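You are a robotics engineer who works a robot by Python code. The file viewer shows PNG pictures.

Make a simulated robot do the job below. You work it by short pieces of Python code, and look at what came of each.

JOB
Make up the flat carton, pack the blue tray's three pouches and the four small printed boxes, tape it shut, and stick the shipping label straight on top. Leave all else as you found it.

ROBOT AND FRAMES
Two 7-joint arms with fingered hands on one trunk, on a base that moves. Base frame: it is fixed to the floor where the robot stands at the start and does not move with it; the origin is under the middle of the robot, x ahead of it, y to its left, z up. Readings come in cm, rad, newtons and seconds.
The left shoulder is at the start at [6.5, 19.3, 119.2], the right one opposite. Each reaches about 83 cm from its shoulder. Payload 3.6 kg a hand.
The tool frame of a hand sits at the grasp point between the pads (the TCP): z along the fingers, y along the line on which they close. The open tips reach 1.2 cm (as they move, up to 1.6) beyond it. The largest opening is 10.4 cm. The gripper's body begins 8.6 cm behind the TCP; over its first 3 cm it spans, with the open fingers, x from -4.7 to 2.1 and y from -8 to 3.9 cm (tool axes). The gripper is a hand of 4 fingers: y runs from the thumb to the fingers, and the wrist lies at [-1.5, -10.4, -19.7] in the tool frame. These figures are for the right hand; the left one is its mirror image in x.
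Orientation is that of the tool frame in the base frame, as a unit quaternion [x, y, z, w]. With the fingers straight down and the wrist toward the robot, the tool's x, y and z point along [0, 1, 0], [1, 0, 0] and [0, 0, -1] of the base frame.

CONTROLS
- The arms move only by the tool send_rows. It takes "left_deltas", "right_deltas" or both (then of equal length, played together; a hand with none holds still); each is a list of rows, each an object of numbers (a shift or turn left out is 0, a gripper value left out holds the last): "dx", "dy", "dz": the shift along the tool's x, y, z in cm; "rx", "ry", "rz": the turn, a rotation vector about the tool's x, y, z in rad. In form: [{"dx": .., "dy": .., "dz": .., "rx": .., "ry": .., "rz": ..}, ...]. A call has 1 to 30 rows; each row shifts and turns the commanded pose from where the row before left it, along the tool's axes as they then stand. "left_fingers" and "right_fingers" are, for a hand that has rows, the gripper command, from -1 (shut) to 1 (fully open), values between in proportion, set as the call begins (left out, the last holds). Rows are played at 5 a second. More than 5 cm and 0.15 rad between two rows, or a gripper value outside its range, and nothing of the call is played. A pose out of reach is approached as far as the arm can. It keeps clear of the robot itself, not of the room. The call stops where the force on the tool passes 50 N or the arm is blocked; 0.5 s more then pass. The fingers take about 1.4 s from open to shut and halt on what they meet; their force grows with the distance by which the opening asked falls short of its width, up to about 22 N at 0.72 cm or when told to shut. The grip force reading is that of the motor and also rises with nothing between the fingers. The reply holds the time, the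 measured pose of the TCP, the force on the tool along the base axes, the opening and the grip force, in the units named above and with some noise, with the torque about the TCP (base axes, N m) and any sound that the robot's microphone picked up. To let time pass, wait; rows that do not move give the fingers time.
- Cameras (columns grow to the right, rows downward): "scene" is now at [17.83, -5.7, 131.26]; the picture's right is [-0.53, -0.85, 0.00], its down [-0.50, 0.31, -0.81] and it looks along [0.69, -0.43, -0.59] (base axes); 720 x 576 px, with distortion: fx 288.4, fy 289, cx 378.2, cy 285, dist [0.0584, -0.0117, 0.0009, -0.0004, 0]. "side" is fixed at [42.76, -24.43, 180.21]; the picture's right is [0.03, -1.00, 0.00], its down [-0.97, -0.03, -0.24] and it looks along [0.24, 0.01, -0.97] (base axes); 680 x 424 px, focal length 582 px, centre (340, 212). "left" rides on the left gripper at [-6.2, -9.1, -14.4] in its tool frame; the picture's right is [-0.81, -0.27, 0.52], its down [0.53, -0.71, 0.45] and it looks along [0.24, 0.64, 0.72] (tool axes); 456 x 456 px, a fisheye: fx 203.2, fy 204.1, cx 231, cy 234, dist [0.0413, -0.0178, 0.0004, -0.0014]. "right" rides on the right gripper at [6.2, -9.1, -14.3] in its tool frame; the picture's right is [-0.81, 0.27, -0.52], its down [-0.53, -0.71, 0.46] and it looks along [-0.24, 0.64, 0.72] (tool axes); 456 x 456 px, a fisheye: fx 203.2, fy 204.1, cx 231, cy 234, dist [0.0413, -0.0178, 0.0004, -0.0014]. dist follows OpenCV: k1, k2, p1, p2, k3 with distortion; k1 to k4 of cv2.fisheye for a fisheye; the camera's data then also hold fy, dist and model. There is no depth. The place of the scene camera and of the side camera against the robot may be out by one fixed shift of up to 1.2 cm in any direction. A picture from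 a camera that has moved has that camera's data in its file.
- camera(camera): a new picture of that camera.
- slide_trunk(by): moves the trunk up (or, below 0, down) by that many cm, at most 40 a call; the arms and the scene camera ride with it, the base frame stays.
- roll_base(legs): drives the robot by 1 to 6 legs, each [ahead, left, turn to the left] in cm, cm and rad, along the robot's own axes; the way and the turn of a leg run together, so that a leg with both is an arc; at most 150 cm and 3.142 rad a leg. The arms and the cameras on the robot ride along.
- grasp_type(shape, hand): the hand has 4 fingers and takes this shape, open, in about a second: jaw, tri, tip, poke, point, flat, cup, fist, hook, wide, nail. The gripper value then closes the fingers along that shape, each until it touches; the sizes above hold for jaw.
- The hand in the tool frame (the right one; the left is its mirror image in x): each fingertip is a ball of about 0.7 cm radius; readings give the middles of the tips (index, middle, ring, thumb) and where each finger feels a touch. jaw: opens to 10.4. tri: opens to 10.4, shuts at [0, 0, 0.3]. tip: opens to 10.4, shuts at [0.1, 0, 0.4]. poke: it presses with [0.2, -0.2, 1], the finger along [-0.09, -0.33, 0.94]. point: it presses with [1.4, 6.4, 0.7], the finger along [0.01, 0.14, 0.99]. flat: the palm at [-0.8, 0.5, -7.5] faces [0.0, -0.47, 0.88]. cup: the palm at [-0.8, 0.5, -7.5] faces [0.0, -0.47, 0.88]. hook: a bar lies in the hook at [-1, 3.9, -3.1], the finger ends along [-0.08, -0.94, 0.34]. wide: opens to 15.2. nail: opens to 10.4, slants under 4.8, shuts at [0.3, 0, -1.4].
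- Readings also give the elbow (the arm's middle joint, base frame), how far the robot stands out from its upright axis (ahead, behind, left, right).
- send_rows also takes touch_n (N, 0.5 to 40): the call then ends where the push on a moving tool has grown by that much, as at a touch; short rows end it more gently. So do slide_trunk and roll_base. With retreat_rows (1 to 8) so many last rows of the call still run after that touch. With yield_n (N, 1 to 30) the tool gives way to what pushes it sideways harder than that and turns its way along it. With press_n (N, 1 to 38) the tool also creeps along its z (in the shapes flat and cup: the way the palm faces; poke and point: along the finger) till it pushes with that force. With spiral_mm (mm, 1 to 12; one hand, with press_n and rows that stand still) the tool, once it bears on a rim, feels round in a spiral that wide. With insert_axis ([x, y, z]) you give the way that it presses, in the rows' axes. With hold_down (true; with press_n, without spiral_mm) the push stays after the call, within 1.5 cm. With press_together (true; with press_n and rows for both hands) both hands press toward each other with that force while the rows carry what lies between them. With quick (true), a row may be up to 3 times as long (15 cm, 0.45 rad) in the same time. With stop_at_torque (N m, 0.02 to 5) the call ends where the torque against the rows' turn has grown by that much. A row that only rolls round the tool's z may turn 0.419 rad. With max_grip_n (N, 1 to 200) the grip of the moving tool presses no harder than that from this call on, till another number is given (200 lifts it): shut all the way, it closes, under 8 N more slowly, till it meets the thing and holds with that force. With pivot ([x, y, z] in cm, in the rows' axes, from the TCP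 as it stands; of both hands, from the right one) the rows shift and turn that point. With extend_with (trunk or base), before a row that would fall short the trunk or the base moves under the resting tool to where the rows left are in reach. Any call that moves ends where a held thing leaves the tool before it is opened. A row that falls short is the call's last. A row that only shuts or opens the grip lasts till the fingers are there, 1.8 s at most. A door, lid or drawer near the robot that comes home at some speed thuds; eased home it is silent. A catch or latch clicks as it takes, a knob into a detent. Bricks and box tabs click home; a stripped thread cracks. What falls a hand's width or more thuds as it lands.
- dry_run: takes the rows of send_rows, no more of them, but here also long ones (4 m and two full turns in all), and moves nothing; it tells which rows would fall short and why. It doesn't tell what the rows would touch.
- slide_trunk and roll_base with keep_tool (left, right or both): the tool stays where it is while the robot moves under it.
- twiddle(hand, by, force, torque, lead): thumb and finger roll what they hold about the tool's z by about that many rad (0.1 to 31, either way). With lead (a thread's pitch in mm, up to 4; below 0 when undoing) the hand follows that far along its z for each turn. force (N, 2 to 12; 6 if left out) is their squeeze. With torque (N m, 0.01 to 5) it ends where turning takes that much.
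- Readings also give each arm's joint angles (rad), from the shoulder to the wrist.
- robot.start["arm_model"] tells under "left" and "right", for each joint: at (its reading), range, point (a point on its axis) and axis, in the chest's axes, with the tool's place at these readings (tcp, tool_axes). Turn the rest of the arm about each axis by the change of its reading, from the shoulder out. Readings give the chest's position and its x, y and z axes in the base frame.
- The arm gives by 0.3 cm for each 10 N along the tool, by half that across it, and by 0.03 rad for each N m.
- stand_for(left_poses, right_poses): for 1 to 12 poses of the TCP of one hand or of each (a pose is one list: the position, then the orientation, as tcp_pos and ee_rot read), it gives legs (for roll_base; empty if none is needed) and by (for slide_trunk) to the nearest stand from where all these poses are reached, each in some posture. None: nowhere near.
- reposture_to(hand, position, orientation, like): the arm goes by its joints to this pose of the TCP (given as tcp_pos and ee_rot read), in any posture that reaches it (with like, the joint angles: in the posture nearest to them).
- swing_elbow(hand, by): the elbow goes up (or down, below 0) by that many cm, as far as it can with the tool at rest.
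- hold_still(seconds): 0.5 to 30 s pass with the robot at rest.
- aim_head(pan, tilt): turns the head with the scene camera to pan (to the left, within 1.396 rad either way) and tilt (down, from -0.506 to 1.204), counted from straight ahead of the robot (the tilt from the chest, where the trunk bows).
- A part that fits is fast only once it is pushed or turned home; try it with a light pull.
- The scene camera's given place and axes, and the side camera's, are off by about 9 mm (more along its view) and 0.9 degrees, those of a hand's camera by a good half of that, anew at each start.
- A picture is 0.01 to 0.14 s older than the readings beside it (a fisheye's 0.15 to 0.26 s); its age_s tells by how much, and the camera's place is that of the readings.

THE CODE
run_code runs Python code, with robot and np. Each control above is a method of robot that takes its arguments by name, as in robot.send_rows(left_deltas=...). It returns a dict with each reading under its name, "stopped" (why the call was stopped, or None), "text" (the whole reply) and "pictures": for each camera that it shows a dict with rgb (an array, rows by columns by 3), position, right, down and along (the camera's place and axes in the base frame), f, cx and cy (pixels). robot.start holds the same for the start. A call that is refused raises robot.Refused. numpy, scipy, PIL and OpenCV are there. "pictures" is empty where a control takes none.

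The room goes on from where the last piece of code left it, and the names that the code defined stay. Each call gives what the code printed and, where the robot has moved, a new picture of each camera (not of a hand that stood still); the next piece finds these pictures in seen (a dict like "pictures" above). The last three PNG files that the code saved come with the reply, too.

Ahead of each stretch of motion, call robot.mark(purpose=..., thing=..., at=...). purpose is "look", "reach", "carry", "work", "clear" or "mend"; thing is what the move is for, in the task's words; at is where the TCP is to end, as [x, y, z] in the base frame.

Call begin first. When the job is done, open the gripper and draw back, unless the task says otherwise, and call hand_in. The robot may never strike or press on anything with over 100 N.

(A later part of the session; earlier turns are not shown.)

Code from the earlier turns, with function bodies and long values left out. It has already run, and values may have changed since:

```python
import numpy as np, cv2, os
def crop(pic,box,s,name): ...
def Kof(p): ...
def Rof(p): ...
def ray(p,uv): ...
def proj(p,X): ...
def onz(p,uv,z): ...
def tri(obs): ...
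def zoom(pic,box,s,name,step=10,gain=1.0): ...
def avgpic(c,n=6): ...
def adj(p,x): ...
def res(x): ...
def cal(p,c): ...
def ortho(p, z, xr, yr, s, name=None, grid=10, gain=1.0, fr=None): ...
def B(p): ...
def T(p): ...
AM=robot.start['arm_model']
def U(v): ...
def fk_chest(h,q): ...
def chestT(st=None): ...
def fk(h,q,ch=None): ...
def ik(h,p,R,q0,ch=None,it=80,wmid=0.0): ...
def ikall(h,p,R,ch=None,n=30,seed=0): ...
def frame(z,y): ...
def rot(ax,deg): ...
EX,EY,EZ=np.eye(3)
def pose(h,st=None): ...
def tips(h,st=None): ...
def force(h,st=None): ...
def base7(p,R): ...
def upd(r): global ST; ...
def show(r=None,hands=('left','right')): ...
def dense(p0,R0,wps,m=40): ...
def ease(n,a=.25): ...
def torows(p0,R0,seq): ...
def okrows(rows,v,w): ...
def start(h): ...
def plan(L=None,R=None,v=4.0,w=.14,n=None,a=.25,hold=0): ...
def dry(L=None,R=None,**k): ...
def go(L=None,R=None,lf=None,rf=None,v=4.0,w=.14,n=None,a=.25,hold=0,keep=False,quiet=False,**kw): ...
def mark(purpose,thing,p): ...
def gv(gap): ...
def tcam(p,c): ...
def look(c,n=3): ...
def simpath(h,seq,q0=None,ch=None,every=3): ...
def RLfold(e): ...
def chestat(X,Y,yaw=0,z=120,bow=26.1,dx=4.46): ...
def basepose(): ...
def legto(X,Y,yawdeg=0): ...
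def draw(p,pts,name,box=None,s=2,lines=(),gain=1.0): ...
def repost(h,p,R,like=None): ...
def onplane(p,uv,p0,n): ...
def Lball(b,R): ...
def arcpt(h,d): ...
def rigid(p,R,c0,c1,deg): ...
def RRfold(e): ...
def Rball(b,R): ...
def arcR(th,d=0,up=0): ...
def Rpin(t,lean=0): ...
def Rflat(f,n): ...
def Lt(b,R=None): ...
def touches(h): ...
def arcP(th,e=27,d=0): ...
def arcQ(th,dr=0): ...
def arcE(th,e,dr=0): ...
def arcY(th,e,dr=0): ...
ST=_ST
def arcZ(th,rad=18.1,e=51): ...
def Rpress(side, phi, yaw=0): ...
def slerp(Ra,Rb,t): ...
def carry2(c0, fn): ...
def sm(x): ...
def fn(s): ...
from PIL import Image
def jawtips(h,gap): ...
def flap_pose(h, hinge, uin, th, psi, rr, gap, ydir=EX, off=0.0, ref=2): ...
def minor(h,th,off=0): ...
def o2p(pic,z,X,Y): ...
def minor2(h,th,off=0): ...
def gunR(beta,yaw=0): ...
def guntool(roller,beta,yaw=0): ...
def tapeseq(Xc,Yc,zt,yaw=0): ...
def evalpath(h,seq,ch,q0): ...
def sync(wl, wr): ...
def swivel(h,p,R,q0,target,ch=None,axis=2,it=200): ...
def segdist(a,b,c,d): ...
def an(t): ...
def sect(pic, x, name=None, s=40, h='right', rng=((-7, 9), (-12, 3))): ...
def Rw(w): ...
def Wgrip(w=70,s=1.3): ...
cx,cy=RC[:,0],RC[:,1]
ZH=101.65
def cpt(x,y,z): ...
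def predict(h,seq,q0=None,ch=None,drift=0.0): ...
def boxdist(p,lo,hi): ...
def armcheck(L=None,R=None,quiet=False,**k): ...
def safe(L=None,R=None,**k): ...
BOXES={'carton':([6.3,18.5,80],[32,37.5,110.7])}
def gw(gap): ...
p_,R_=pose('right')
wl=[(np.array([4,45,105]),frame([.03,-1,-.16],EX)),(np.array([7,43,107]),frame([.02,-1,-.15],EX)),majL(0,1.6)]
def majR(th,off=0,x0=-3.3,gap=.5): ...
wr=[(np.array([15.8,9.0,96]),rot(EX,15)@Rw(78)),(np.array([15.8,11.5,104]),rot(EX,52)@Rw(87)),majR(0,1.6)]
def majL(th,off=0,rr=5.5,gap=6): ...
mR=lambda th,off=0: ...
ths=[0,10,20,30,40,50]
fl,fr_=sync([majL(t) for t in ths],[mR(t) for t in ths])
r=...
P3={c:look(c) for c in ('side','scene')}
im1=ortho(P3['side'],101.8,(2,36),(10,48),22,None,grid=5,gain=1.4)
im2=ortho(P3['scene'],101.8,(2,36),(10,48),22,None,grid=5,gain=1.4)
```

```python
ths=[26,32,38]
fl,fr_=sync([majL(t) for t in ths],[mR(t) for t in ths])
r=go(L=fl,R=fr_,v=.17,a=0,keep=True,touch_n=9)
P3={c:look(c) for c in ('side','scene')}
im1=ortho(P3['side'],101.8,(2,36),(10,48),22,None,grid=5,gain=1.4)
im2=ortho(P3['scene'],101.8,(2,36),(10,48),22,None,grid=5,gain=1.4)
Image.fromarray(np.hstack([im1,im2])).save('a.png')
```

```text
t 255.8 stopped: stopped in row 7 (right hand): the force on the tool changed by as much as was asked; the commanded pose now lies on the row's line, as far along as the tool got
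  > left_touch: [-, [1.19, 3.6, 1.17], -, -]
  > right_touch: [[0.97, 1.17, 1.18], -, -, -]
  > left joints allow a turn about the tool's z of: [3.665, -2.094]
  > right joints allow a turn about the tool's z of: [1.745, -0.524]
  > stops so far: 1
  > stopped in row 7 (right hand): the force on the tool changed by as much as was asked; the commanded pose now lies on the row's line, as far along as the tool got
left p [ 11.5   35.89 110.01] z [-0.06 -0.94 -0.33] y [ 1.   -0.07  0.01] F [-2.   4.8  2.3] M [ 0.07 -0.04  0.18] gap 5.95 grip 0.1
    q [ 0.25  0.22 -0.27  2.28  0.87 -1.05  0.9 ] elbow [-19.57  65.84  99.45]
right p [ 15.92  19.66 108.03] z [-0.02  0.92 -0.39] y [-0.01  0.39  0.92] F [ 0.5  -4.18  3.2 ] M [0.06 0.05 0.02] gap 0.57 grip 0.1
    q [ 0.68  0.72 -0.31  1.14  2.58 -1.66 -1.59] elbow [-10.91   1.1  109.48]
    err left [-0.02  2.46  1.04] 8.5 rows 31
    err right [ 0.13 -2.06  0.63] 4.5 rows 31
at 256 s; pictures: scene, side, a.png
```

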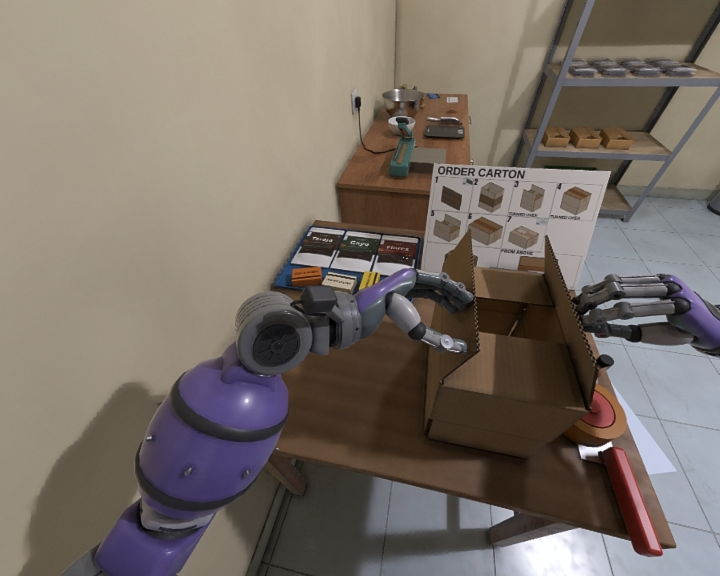

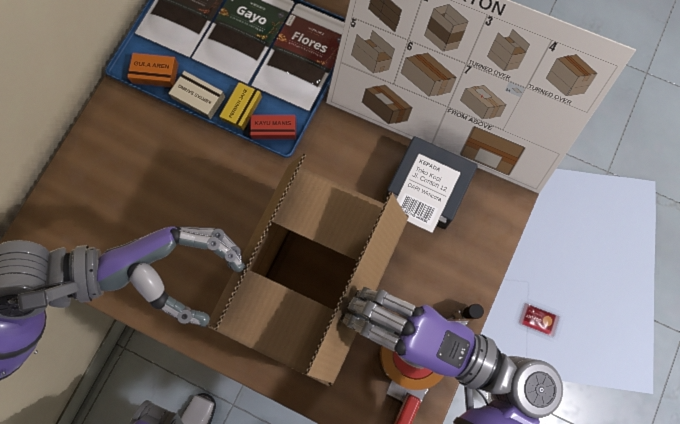

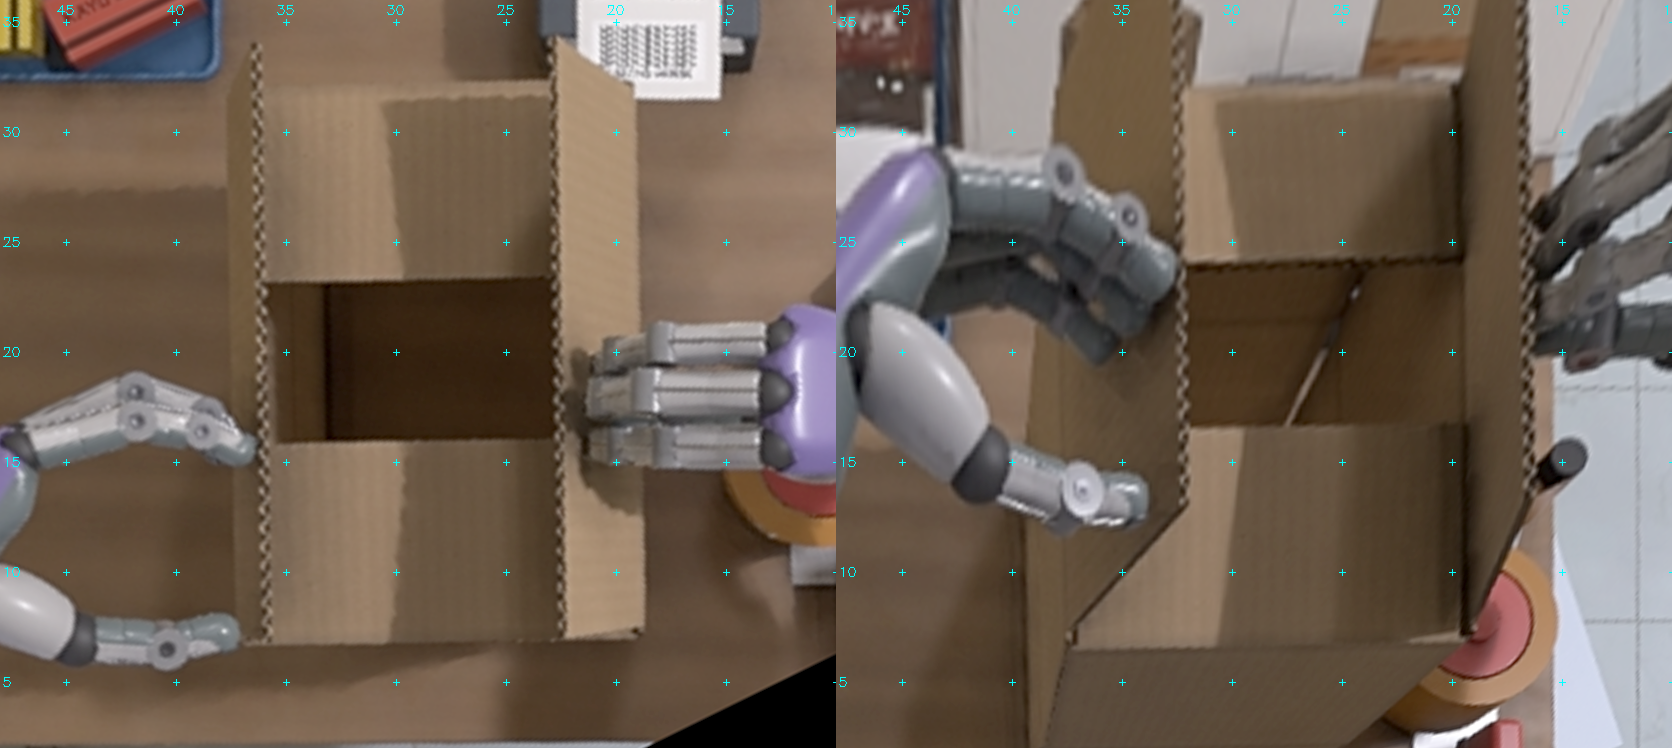

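```python
ths=[28,32]
fl,fr_=sync([majL(t) for t in ths],[mR(t) for t in ths])
print(majL(32)[0]-pose('left')[0],mR(32)[0]-pose('right')[0])
r=go(L=fl,R=fr_,v=.3,a=0,keep=True,hold=4,touch_n=20)
P3={c:look(c) for c in ('side','scene')}
im1=ortho(P3['side'],101.8,(2,36),(10,48),22,None,grid=5,gain=1.4)
im2=ortho(P3['scene'],101.8,(2,36),(10,48),22,None,grid=5,gain=1.4)
Image.fromarray(np.hstack([im1,im2])).save('a.png')
```

```text
[ 0.02 -1.72 -0.67] [-0.11  1.45 -0.49]
t 259.5 stopped: None
  > left_mean force: [9.86, 18.53, 9.85]
  > left_touch: [-, [1.39, 3.49, 1.26], -, -]
  > right_mean force: [-7.59, -18.45, 7.11]
  > right_touch: [[0.99, 1.01, 1.18], -, -, [0.29, -1.38, 1.15]]
  > left joints allow a turn about the tool's z of: [3.84, -1.92]
  > right joints allow a turn about the tool's z of: [1.571, -1.396]
  > stops so far: 1
left p [ 11.58  34.94 109.76] z [-0.06 -0.91 -0.42] y [ 1.   -0.07  0.01] F [ 1.4  22.24  9.9 ] M [ 0.32 -0.36  0.72] gap 5.94 grip 0.1
    q [ 0.32  0.26 -0.36  2.29  0.75 -1.1   0.99] elbow [-17.82  66.46  99.82]
right p [ 16.    20.33 107.69] z [-0.02  0.89 -0.45] y [-0.01  0.45  0.89] F [  1.06 -20.88   7.3 ] M [-0.29  0.03  0.11] gap 0.56 grip 0.0
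    q [ 0.68  0.73 -0.32  1.19  2.54 -1.62 -1.58] elbow [-10.74   0.84 109.65]
    err left [0.07 0.77 0.42] 1.1 rows 16
    err right [ 0.19 -0.78  0.15] 1.0 rows 16
at 259 s; pictures: scene, right, left, side, a.png
```

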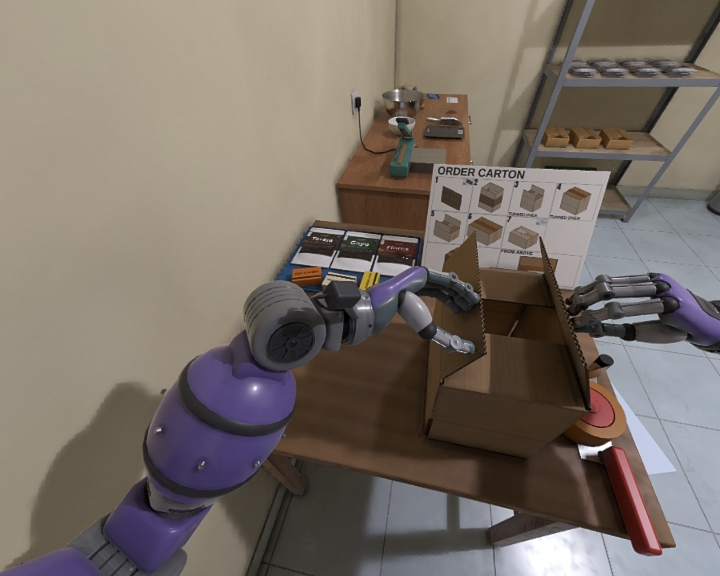

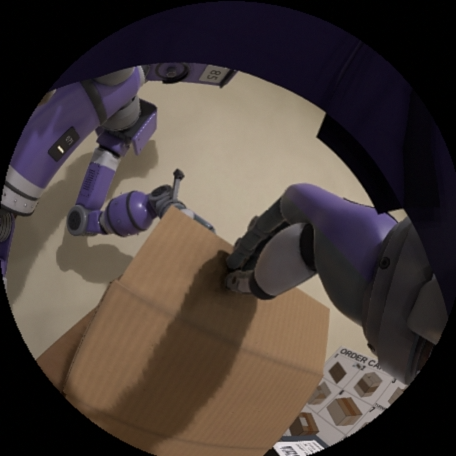

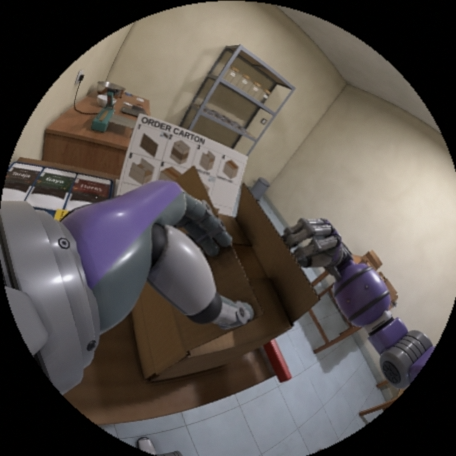

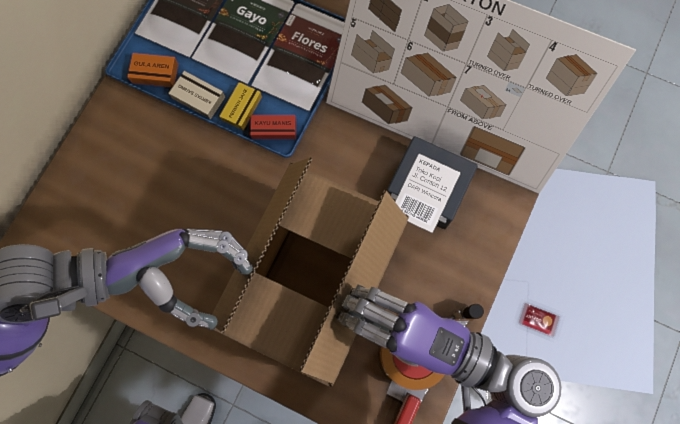

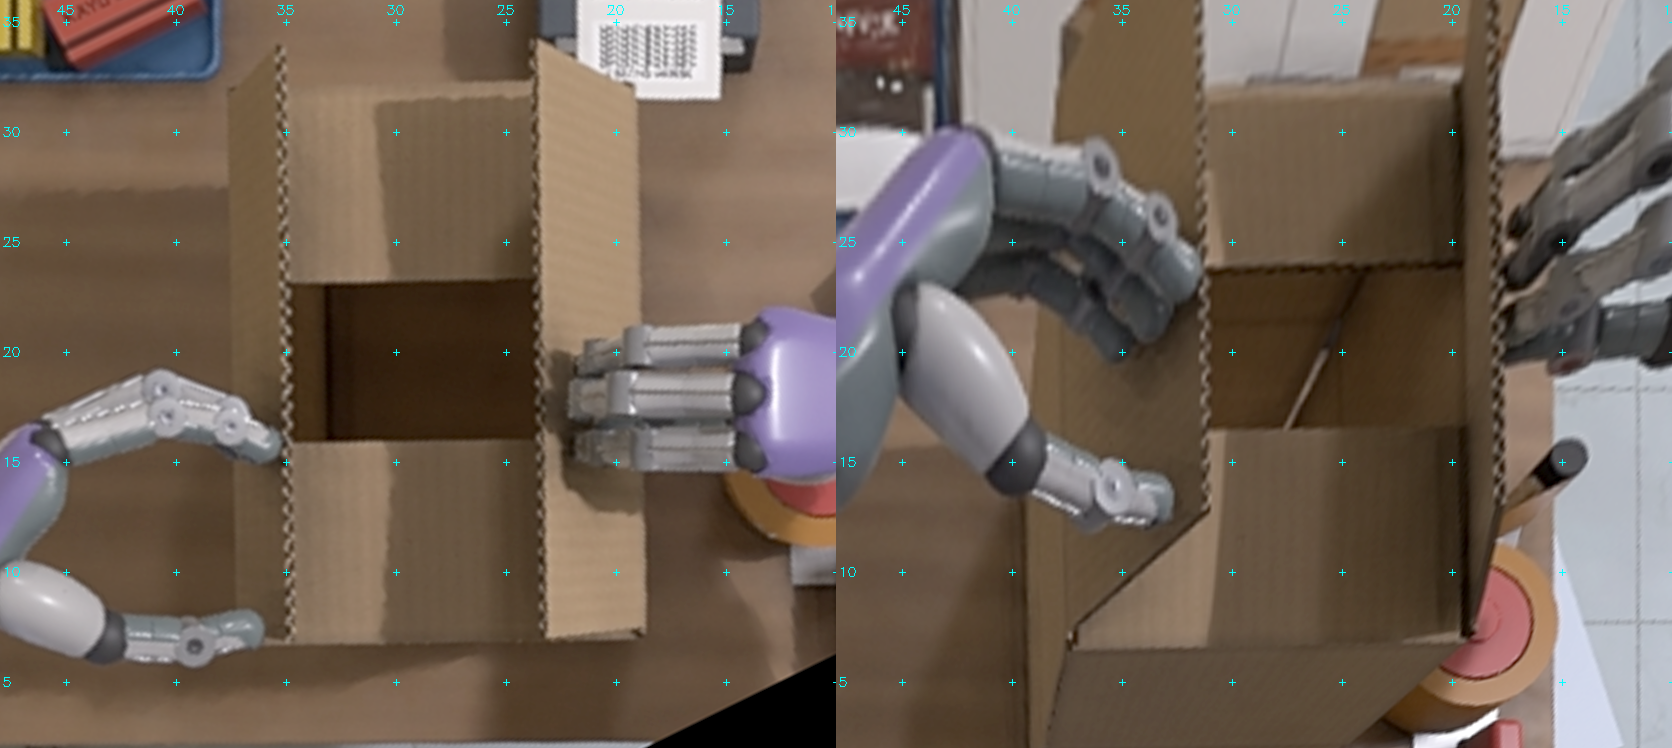

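```python
r=upd(robot.hold_still(seconds=1.5)); show(r)
P3={c:look(c) for c in ('side','scene','left')}
im1=ortho(P3['side'],101.8,(2,36),(10,48),22,None,grid=5,gain=1.4)
im2=ortho(P3['scene'],101.8,(2,36),(10,48),22,None,grid=5,gain=1.4)
Image.fromarray(np.hstack([im1,im2])).save('a.png')
```

```text
t 261.0 stopped: None
  > left_mean force: [8.99, 18.93, 9.83]
  > left_touch: [-, [1.39, 3.54, 1.21], -, -]
  > right_mean force: [-7.65, -18.46, 6.92]
  > right_touch: [[0.99, 0.88, 1.18], -, -, [0.26, -1.38, 1.29]]
  > stops so far: 1
left p [ 11.5   35.03 109.83] z [-0.06 -0.91 -0.42] y [ 1.   -0.07  0.01] F [-0.67 20.29  9.1 ] M [ 0.28 -0.34  0.74] gap 5.95 grip 0.0
    q [ 0.32  0.26 -0.36  2.29  0.75 -1.1   0.99] elbow [-17.82  66.46  99.82]
right p [ 16.    20.35 107.71] z [-0.01  0.9  -0.44] y [-0.01  0.44  0.9 ] F [  1.11 -20.53   6.2 ] M [-0.21 -0.04  0.11] gap 0.68 grip 0.1
    q [ 0.68  0.73 -0.32  1.19  2.54 -1.62 -1.58] elbow [-10.51   0.87 109.48]
at 261 s; pictures: scene, side, a.png
```

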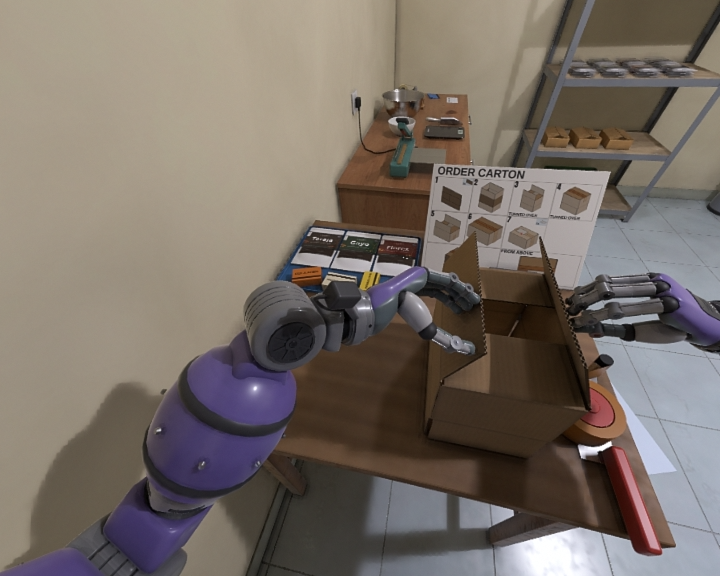

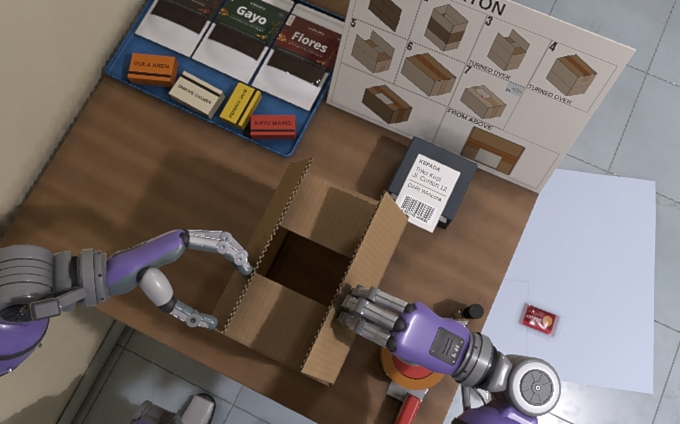

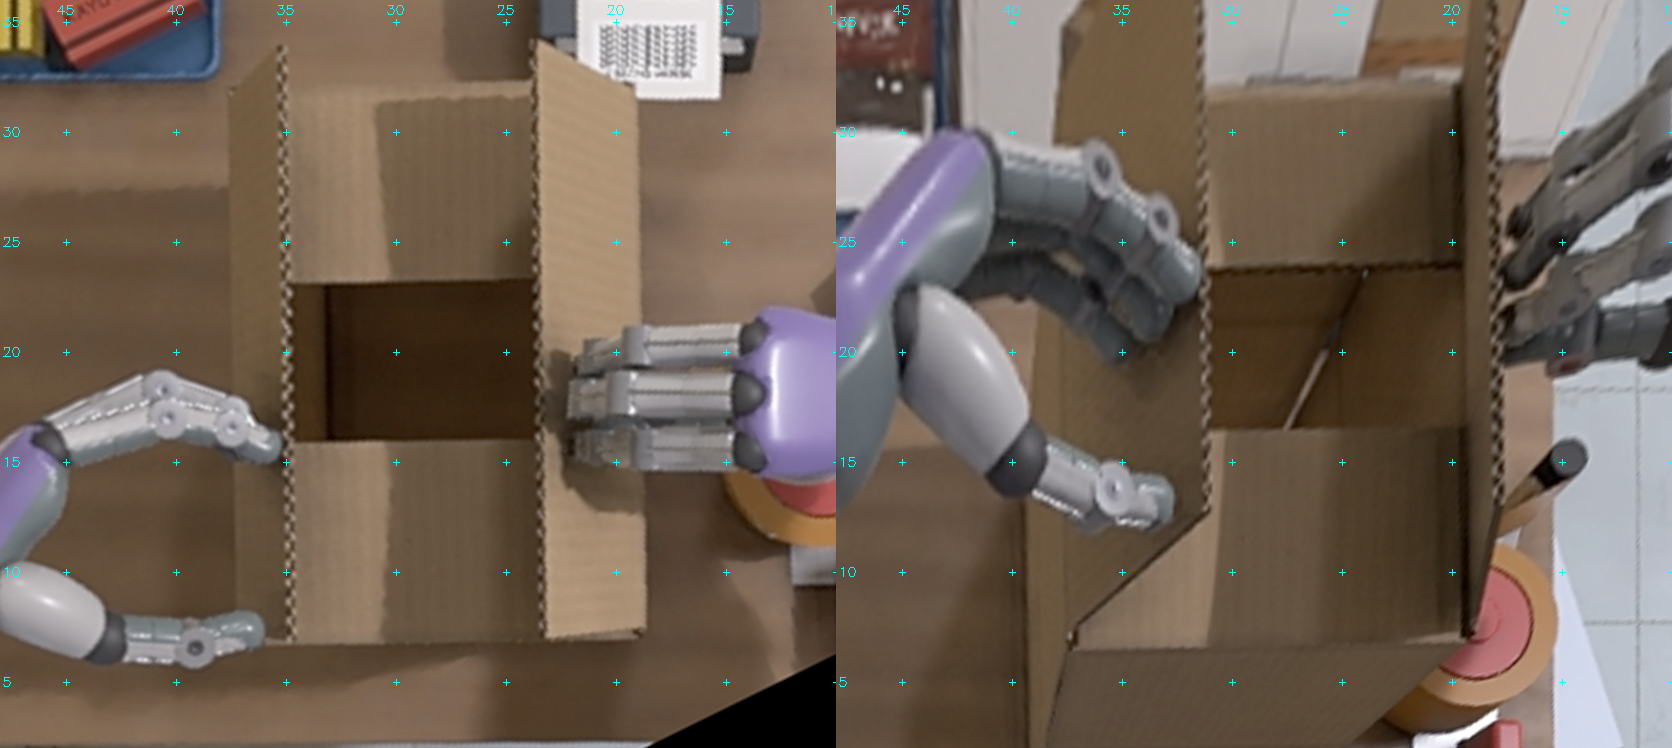

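```python
CY=0.9; CC=np.array([19.15,28.1,0]); RC=rot(EZ,CY); cx,cy=RC[:,0],RC[:,1]
Rm=frame(-EZ,cx); pm=cpt(0.1,3.0,101.9)
mL0=majL(0,1.0)
wl=[majL(18,.3),mL0,(mL0[0]+[1,0,5],frame([0,-.85,-.5],cx)),(cpt(-3,7,115),frame([0,-.4,-.92],cx)),(pm+[0,0,10.5],Rm),(pm+[0,0,5],Rm),(pm+[0,0,2.2],Rm)]
mR=lambda th,off=0: majR(th,off,x0=-3.3)
wr=[mR(18,.3),mR(0,.8)]+[mR(0,.8)]*5
fl,fr_=sync(wl,wr)
ok=safe(L=fl,R=fr_,v=3)
mark('mend','carton bottom short flaps',pm)
if ok: r=go(L=fl,R=fr_,v=3,lf=1)
P3={c:look(c) for c in ('side','scene','left')}
im1=ortho(P3['side'],101.8,(2,36),(10,48),22,None,grid=5,gain=1.4)
im2=ortho(P3['scene'],101.8,(2,36),(10,48),22,None,grid=5,gain=1.4)
Image.fromarray(np.hstack([im1,im2])).save('a.png')
```

```text
left CLOSE {'wall': (3.0, 'elbow', 7), 'carton': (3.4, 'forearm', 19)} end elbow [  6.  61. 121.] q [ 1.47  0.14 -1.44  1.74  0.64 -1.68  1.5 ]
right clear {} end elbow [ -8.   7. 107.] q [ 0.71  0.47  0.16  0.94  2.23 -1.97 -1.45]
at 261 s; pictures: scene, side, a.png
```

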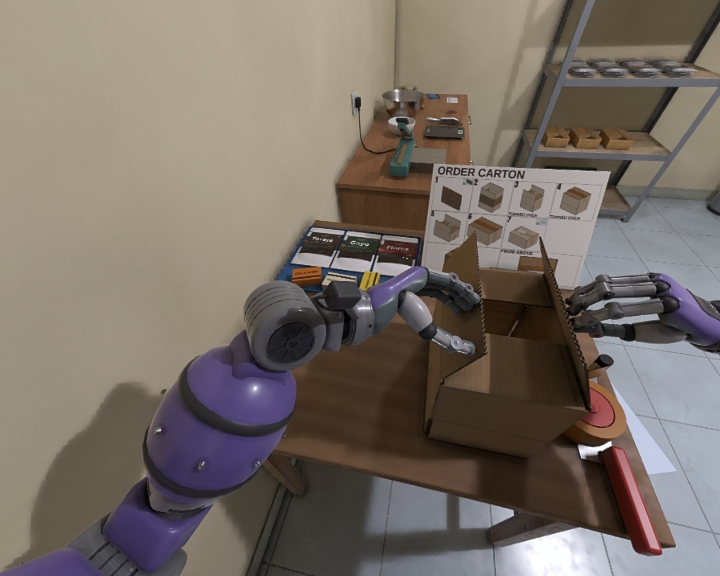

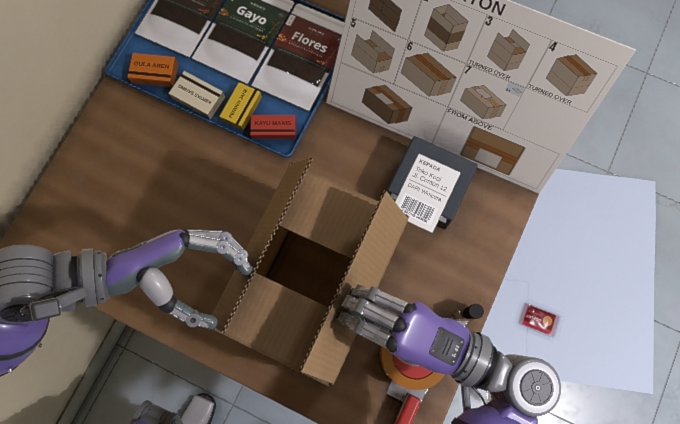

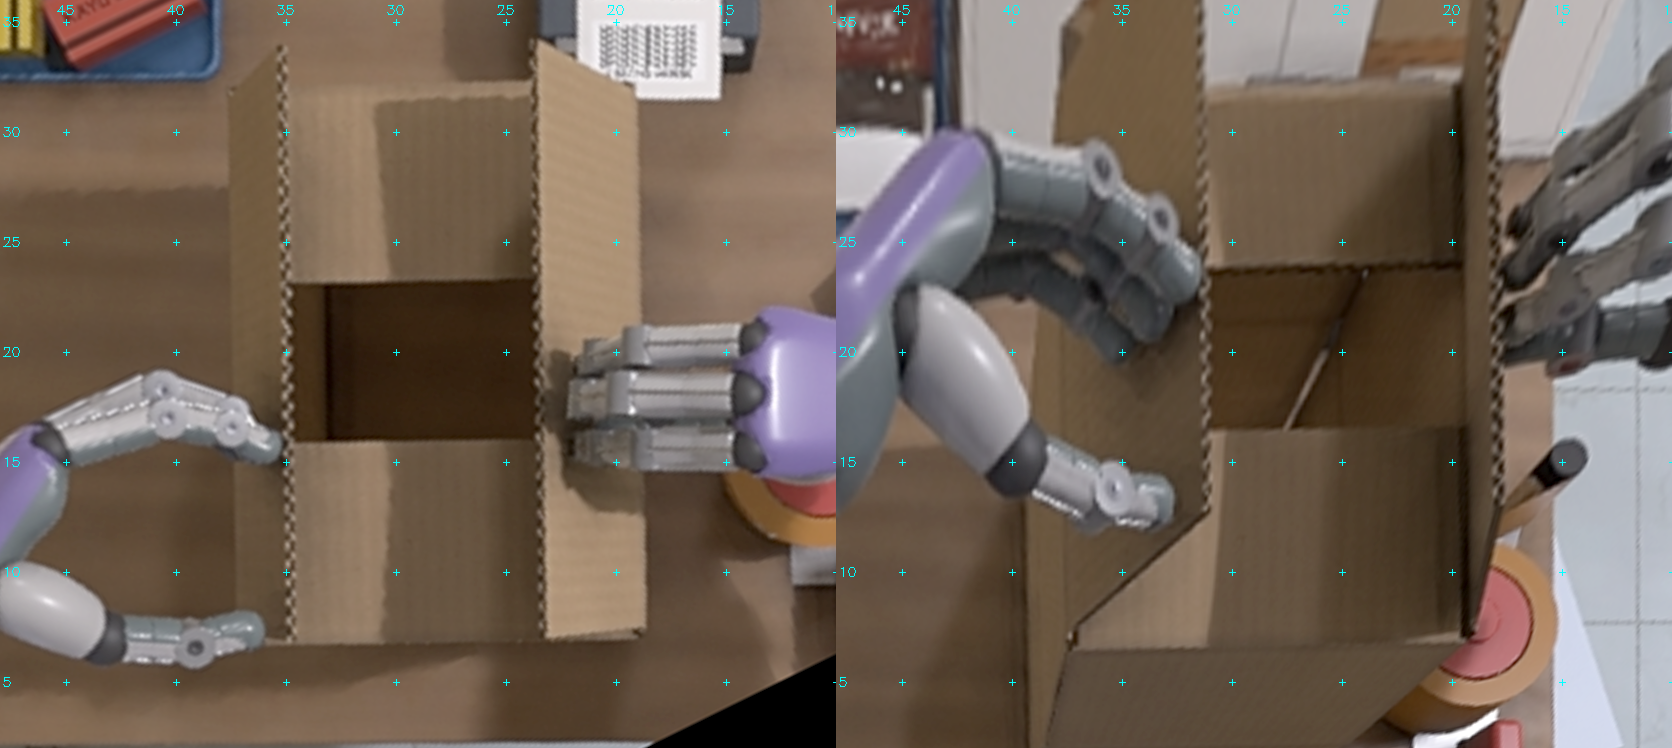

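```python
fl,fr_=sync([majL(18,.3),majL(0,.6)],[mR(18,.3),mR(0,.6)])
if safe(L=fl,R=fr_,v=1.2):
    r=go(L=fl,R=fr_,v=1.2,keep=True)
    mL0=start('left')
    wl=[(mL0[0]+[5,0.8,4],frame([0,-.9,-.4],cx)),(cpt(1.5,8,115),frame([0,-.5,-.86],cx)),(pm+[0.3,0,11],frame([0,-.1,-1],cx)),(pm+[0,0,5],Rm),(pm+[0,0,2.4],Rm)]
    if not r['stopped'] and safe(L=wl,v=3):
        r=go(L=wl,v=3,lf=1,keep=True)
P3={c:look(c) for c in ('side','scene','left')}
im1=ortho(P3['side'],101.8,(2,36),(10,48),22,None,grid=5,gain=1.4)
im2=ortho(P3['left'],101.8,(2,36),(10,48),22,None,grid=5,gain=1.4)
Image.fromarray(np.hstack([im1,im2])).save('a.png')
```

```text
left CLOSE {'wall': (3.6, 'elbow', 5)} end elbow [-22.  73. 102.] q [ 0.19  0.49 -0.31  2.18  1.3  -0.65  0.78]
right clear {} end elbow [ -9.   5. 108.] q [ 0.69  0.56 -0.02  0.95  2.4  -1.89 -1.52]
at 261 s; pictures: scene, side, a.png
```

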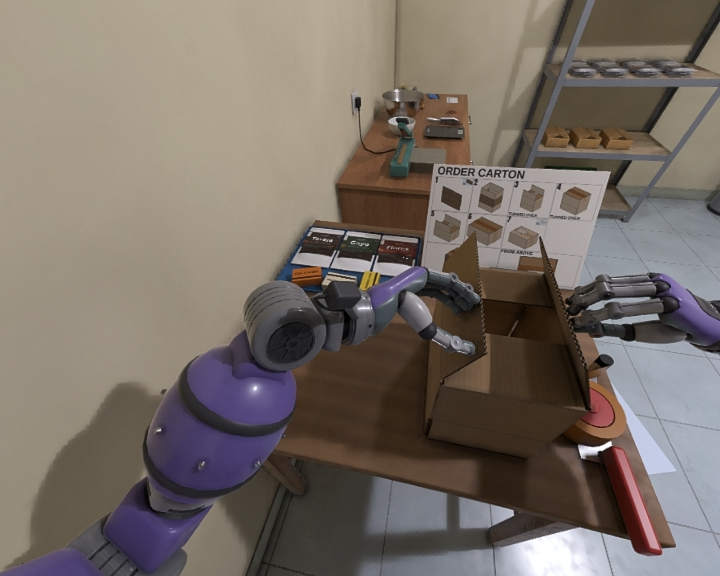

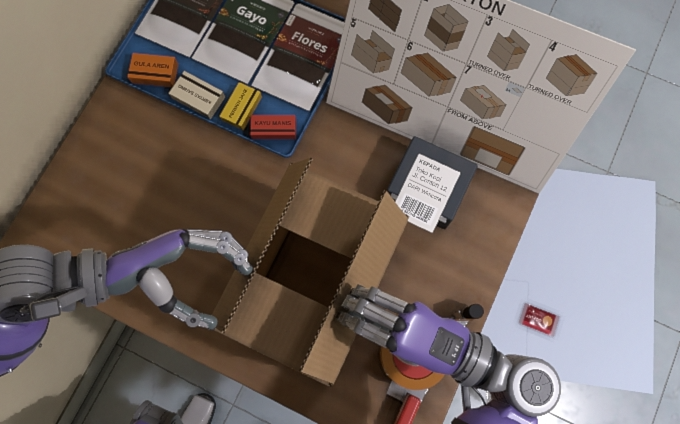

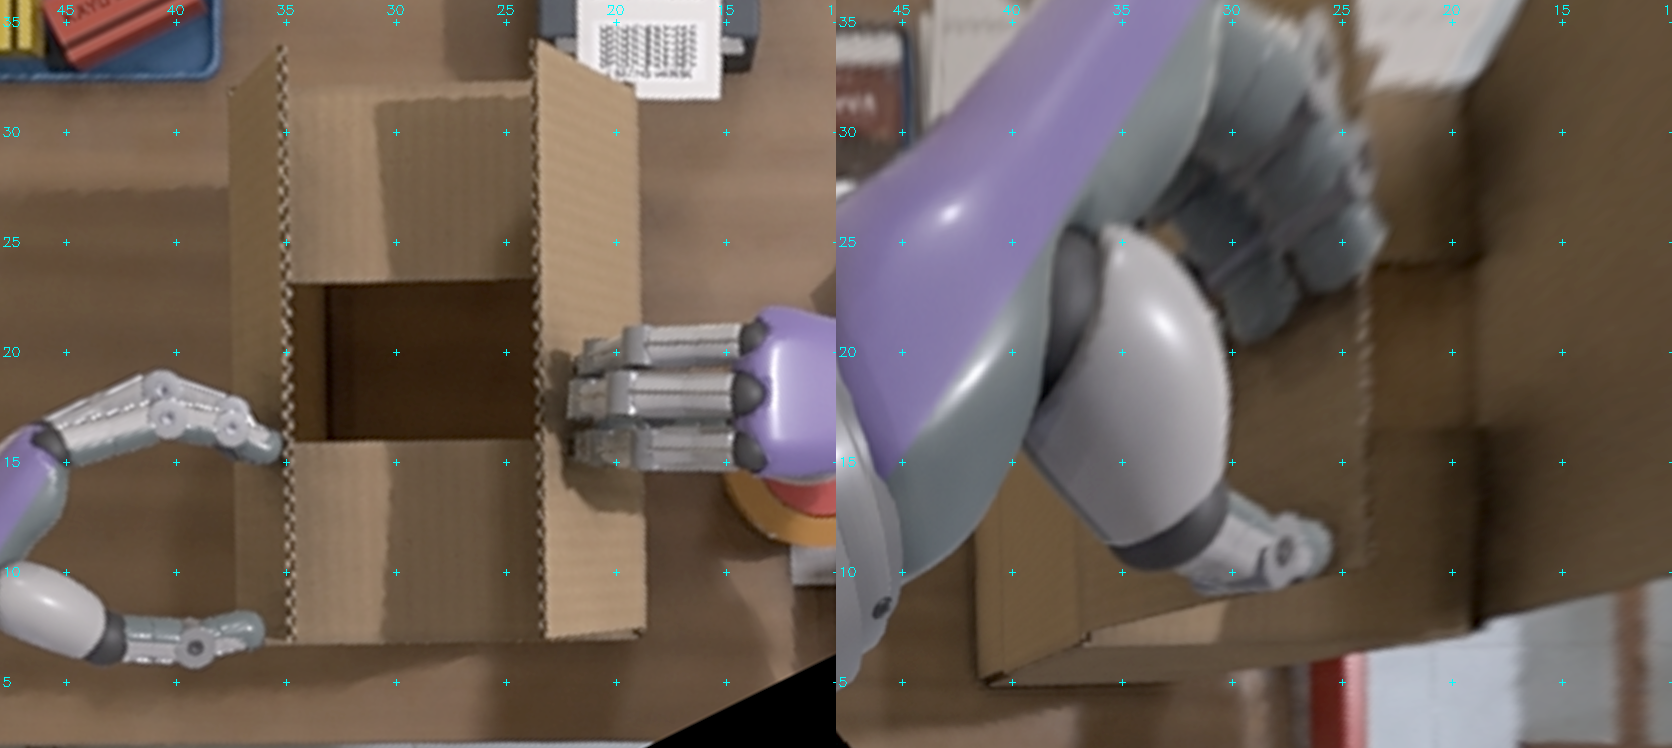

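```python
pl,Rl=pose('left'); pr,Rr=pose('right')
fl,fr_=sync([(pl+[.2,1.5,.4],Rl),(pl+[.8,4.2,.6],Rl)],[(pr+[0,-1.5,.1],Rr),(np.r_[16,16.3,107.6],Rr)])
mark('mend','carton bottom short flaps',pm)
if safe(L=fl,R=fr_,v=1.2):
    r=go(L=fl,R=fr_,v=1.2,keep=True)
    mL0=start('left')
    wl=[(mL0[0]+[4,0.6,3.6],frame([0,-.8,-.6],cx)),(cpt(1.0,7.5,115),frame([0,-.45,-.89],cx)),(pm+[0.3,0,11],frame([0,-.1,-1],cx)),(pm+[0,0,5],Rm),(pm+[0,0,2.4],Rm)]
    if not r['stopped'] and safe(L=wl,v=3):
        r=go(L=wl,v=3,lf=1,keep=True)
P3={c:look(c) for c in ('side','scene','left')}
im1=ortho(P3['side'],101.8,(2,36),(10,48),22,None,grid=5,gain=1.4)
im2=ortho(P3['left'],101.8,(2,36),(10,48),22,None,grid=5,gain=1.4)
Image.fromarray(np.hstack([im1,im2])).save('a.png')
```

```text
left CLOSE {'wall': (3.6, 'elbow', 5)} end elbow [-17.  73. 102.] q [ 0.36  0.49 -0.34  2.29  0.92 -0.98  1.06]
right clear {} end elbow [-10.   3. 109.] q [ 0.7   0.63 -0.07  1.04  2.35 -1.84 -1.5 ]
at 261 s; pictures: scene, side, a.png
```

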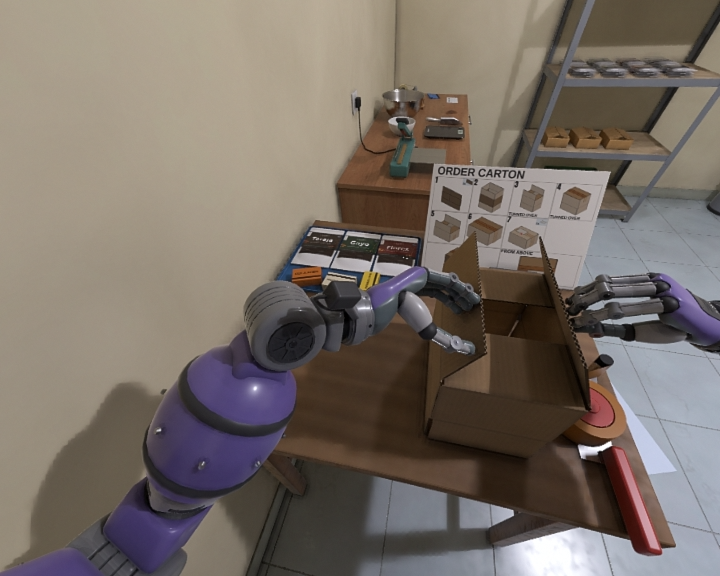

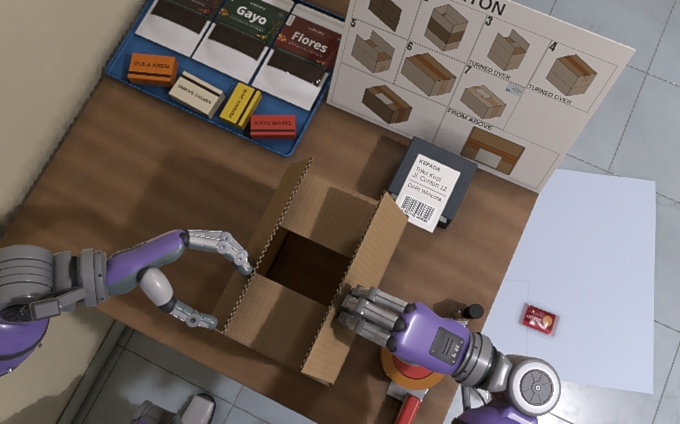

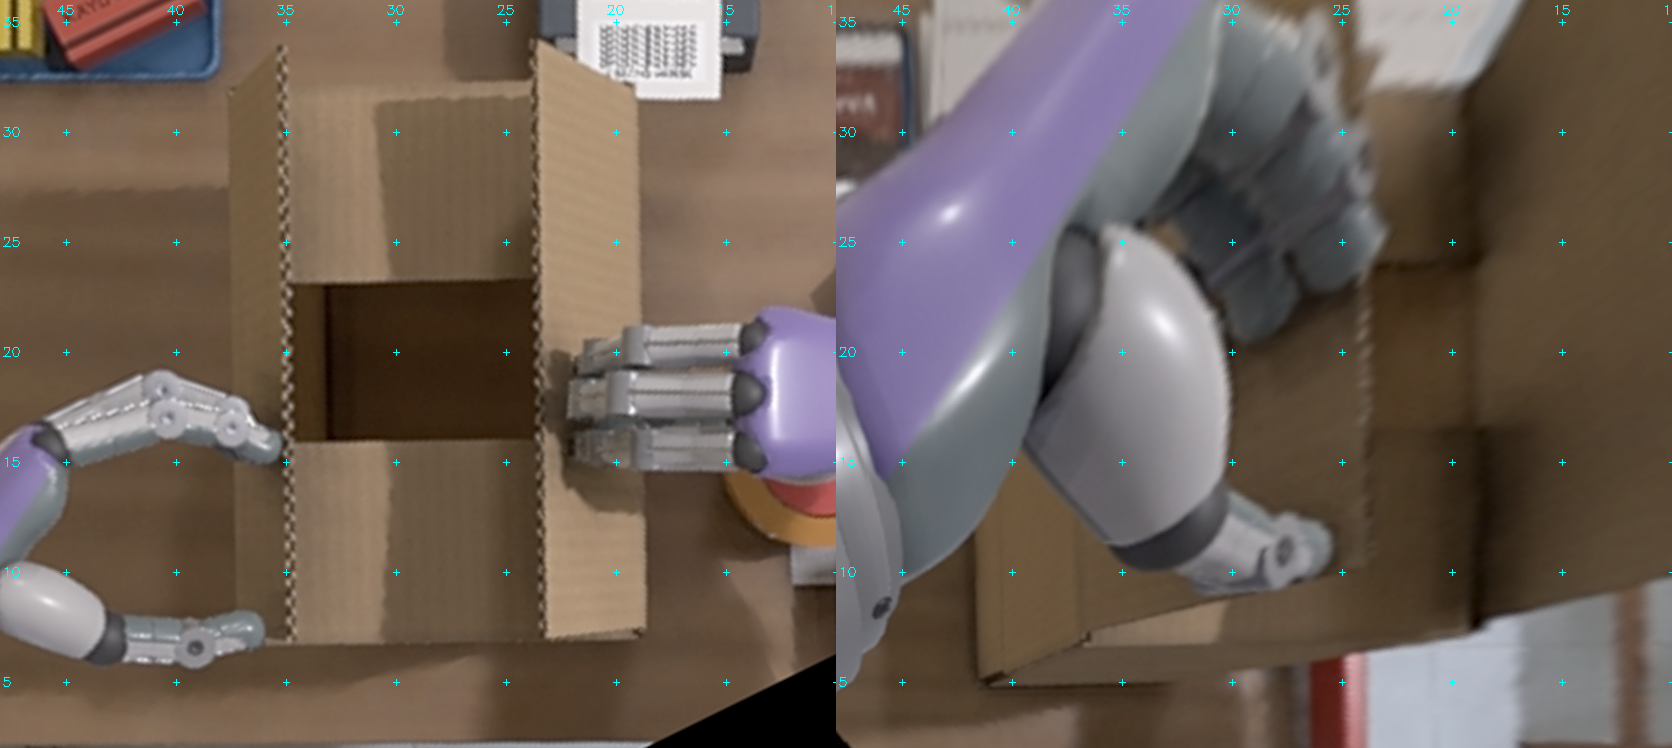

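```python
w1=[(pl+[.2,1.5,.4],Rl),(pl+[1.0,3.8,.6],Rl)]
w2=[(pl+[5,4.2,4.0],frame([0,-.75,-.66],cx)),(cpt(1.0,7.0,115),frame([0,-.42,-.9],cx)),(pm+[0.3,0,11],frame([0,-.1,-1],cx)),(pm+[0,0,5],Rm),(pm+[0,0,2.4],Rm)]
rows,seq=plan(L=w1+w2,v=1.5)
print([round(float(o[2][1]),1) for o in predict('left',seq['left'])])
```

```text
[66.2, 66.5, 66.9, 67.4, 68.0, 68.9, 69.4, 69.4, 69.4, 69.2, 69.1, 68.9, 68.7, 68.5, 68.1, 67.7, 67.1, 66.4, 65.7, 64.9, 64.1, 63.4, 62.6, 61.7, 60.8, 59.9, 59.0, 58.2, 57.6, 57.4, 57.4, 57.5, 57.6, 57.6, 57.7, 57.9, 58.0, 58.1, 58.1]
at 261 s; pictures: none, as the robot has not moved
```

```python
def armcheck(L=None,R=None,quiet=False,**k):
    rows,seq=plan(L,R,**k); ok=True
    for h in seq:
        best={}; rg=np.array(AM[h]['range']); mg=9
        for i,(q,sh,el,wr,err) in enumerate(predict(h,seq[h])):
            mg=min(mg,np.min(np.minimum(q-rg[:,0],rg[:,1]-q)))
            u=U(el-wr); balls=[('elbow',el,6),('wrist',wr,5),('forearm',wr+u*11,7.2),('forearm2',wr+u*20,4.5),('upper',(sh+el)/2,5)]
            for nm,c,rad in balls:
                obs={'wall':82.9-c[1],'table':boxdist(c,np.array([-.5,0,70]),np.array([72,82,80.05]))}
                for b,(lo,hi) in BOXES.items(): obs[b]=boxdist(c,np.array(lo,float),np.array(hi,float))
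                for b,v in obs.items():
                    if v-rad<best.get(b,(99,))[0]: best[b]=(round(float(v-rad),1),nm,i)
        bad={b:v for b,v in best.items() if v[0]<(4 if b=='wall' else 1.0)}
        if bad: ok=False
        if bad or not quiet: print(h,'CLOSE' if bad else 'clear',{b:v for b,v in best.items() if v[0]<10},'end elbow',el.round(),'q',q,'margin %.2f'%mg)
    return ok
fl,fr_=sync(w1,[(pr+[0,-1.5,.1],Rr),(np.r_[16,16.4,107.6],Rr)])
if safe(L=fl,R=fr_,v=1.2):
    r=go(L=fl,R=fr_,v=1.2,keep=True)
    if not r['stopped'] and safe(L=w2,v=3):
        r=go(L=w2,v=3,lf=1,keep=True)
P3={c:look(c) for c in ('side','scene','left')}
im1=ortho(P3['side'],101.8,(2,36),(10,48),22,None,grid=5,gain=1.4)
im2=ortho(P3['left'],101.8,(2,36),(10,48),22,None,grid=5,gain=1.4)
Image.fromarray(np.hstack([im1,im2])).save('a.png')
```

```text
left clear {'wall': (7.5, 'elbow', 5)} end elbow [-18.  69. 101.] q [ 0.33  0.35 -0.26  2.29  0.9  -1.09  0.96] margin 0.21
right clear {} end elbow [-10.   0. 111.] q [ 0.73  0.75 -0.32  1.04  2.55 -1.75 -1.61] margin 0.26
t 262.7 stopped: None
  > left joints allow a turn about the tool's z of: [3.84, -1.92]
  > right joints allow a turn about the tool's z of: [1.745, -0.349]
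  > stops so far: 1
left p [ 12.27  38.65 110.47] z [-0.08 -0.9  -0.42] y [ 1.   -0.08 -0.  ] F [-0.12  0.5   0.  ] M [0.   0.02 0.02] gap 5.99 grip 0.0
    q [ 0.33  0.35 -0.26  2.29  0.92 -1.1   0.96] elbow [-17.16  69.59 100.85]
right p [ 16.01  16.51 107.52] z [-0.01  0.89 -0.45] y [-0.02  0.45  0.89] F [ 0.4  -0.15  0.2 ] M [-0.01  0.   -0.04] gap 0.67 grip 0.1
    q [ 0.72  0.74 -0.31  1.05  2.53 -1.75 -1.6 ] elbow [ -9.86   0.39 110.84]
    err left [-0.23 -0.18  0.04] 1.1 rows 6
    err right [ 0.01  0.11 -0.08] 0.6 rows 6
left clear {'wall': (7.4, 'elbow', 0), 'carton': (2.9, 'forearm', 17)} end elbow [  2.  58. 113.] q [ 1.15  0.04 -1.1   1.75  0.3  -1.85  1.17] margin 0.05
t 266.7 stopped: None
  > left joints allow a turn about the tool's z of: [2.793, -1.571]
  > stops so far: 1
left p [ 18.88  30.81 104.15] z [-0.01  0.   -1.  ] y [ 1.   -0.   -0.01] F [-0.26  0.32 -0.3 ] M [-0.   -0.01  0.02] gap 10.22 grip 0.2
    q [ 1.45  0.14 -1.42  1.76  0.63 -1.7   1.48] elbow [  5.86  60.73 120.23]
    err left [-0.33 -0.29 -0.15] 1.1 rows 18
at 267 s; pictures: scene, right, left, side, a.png
```

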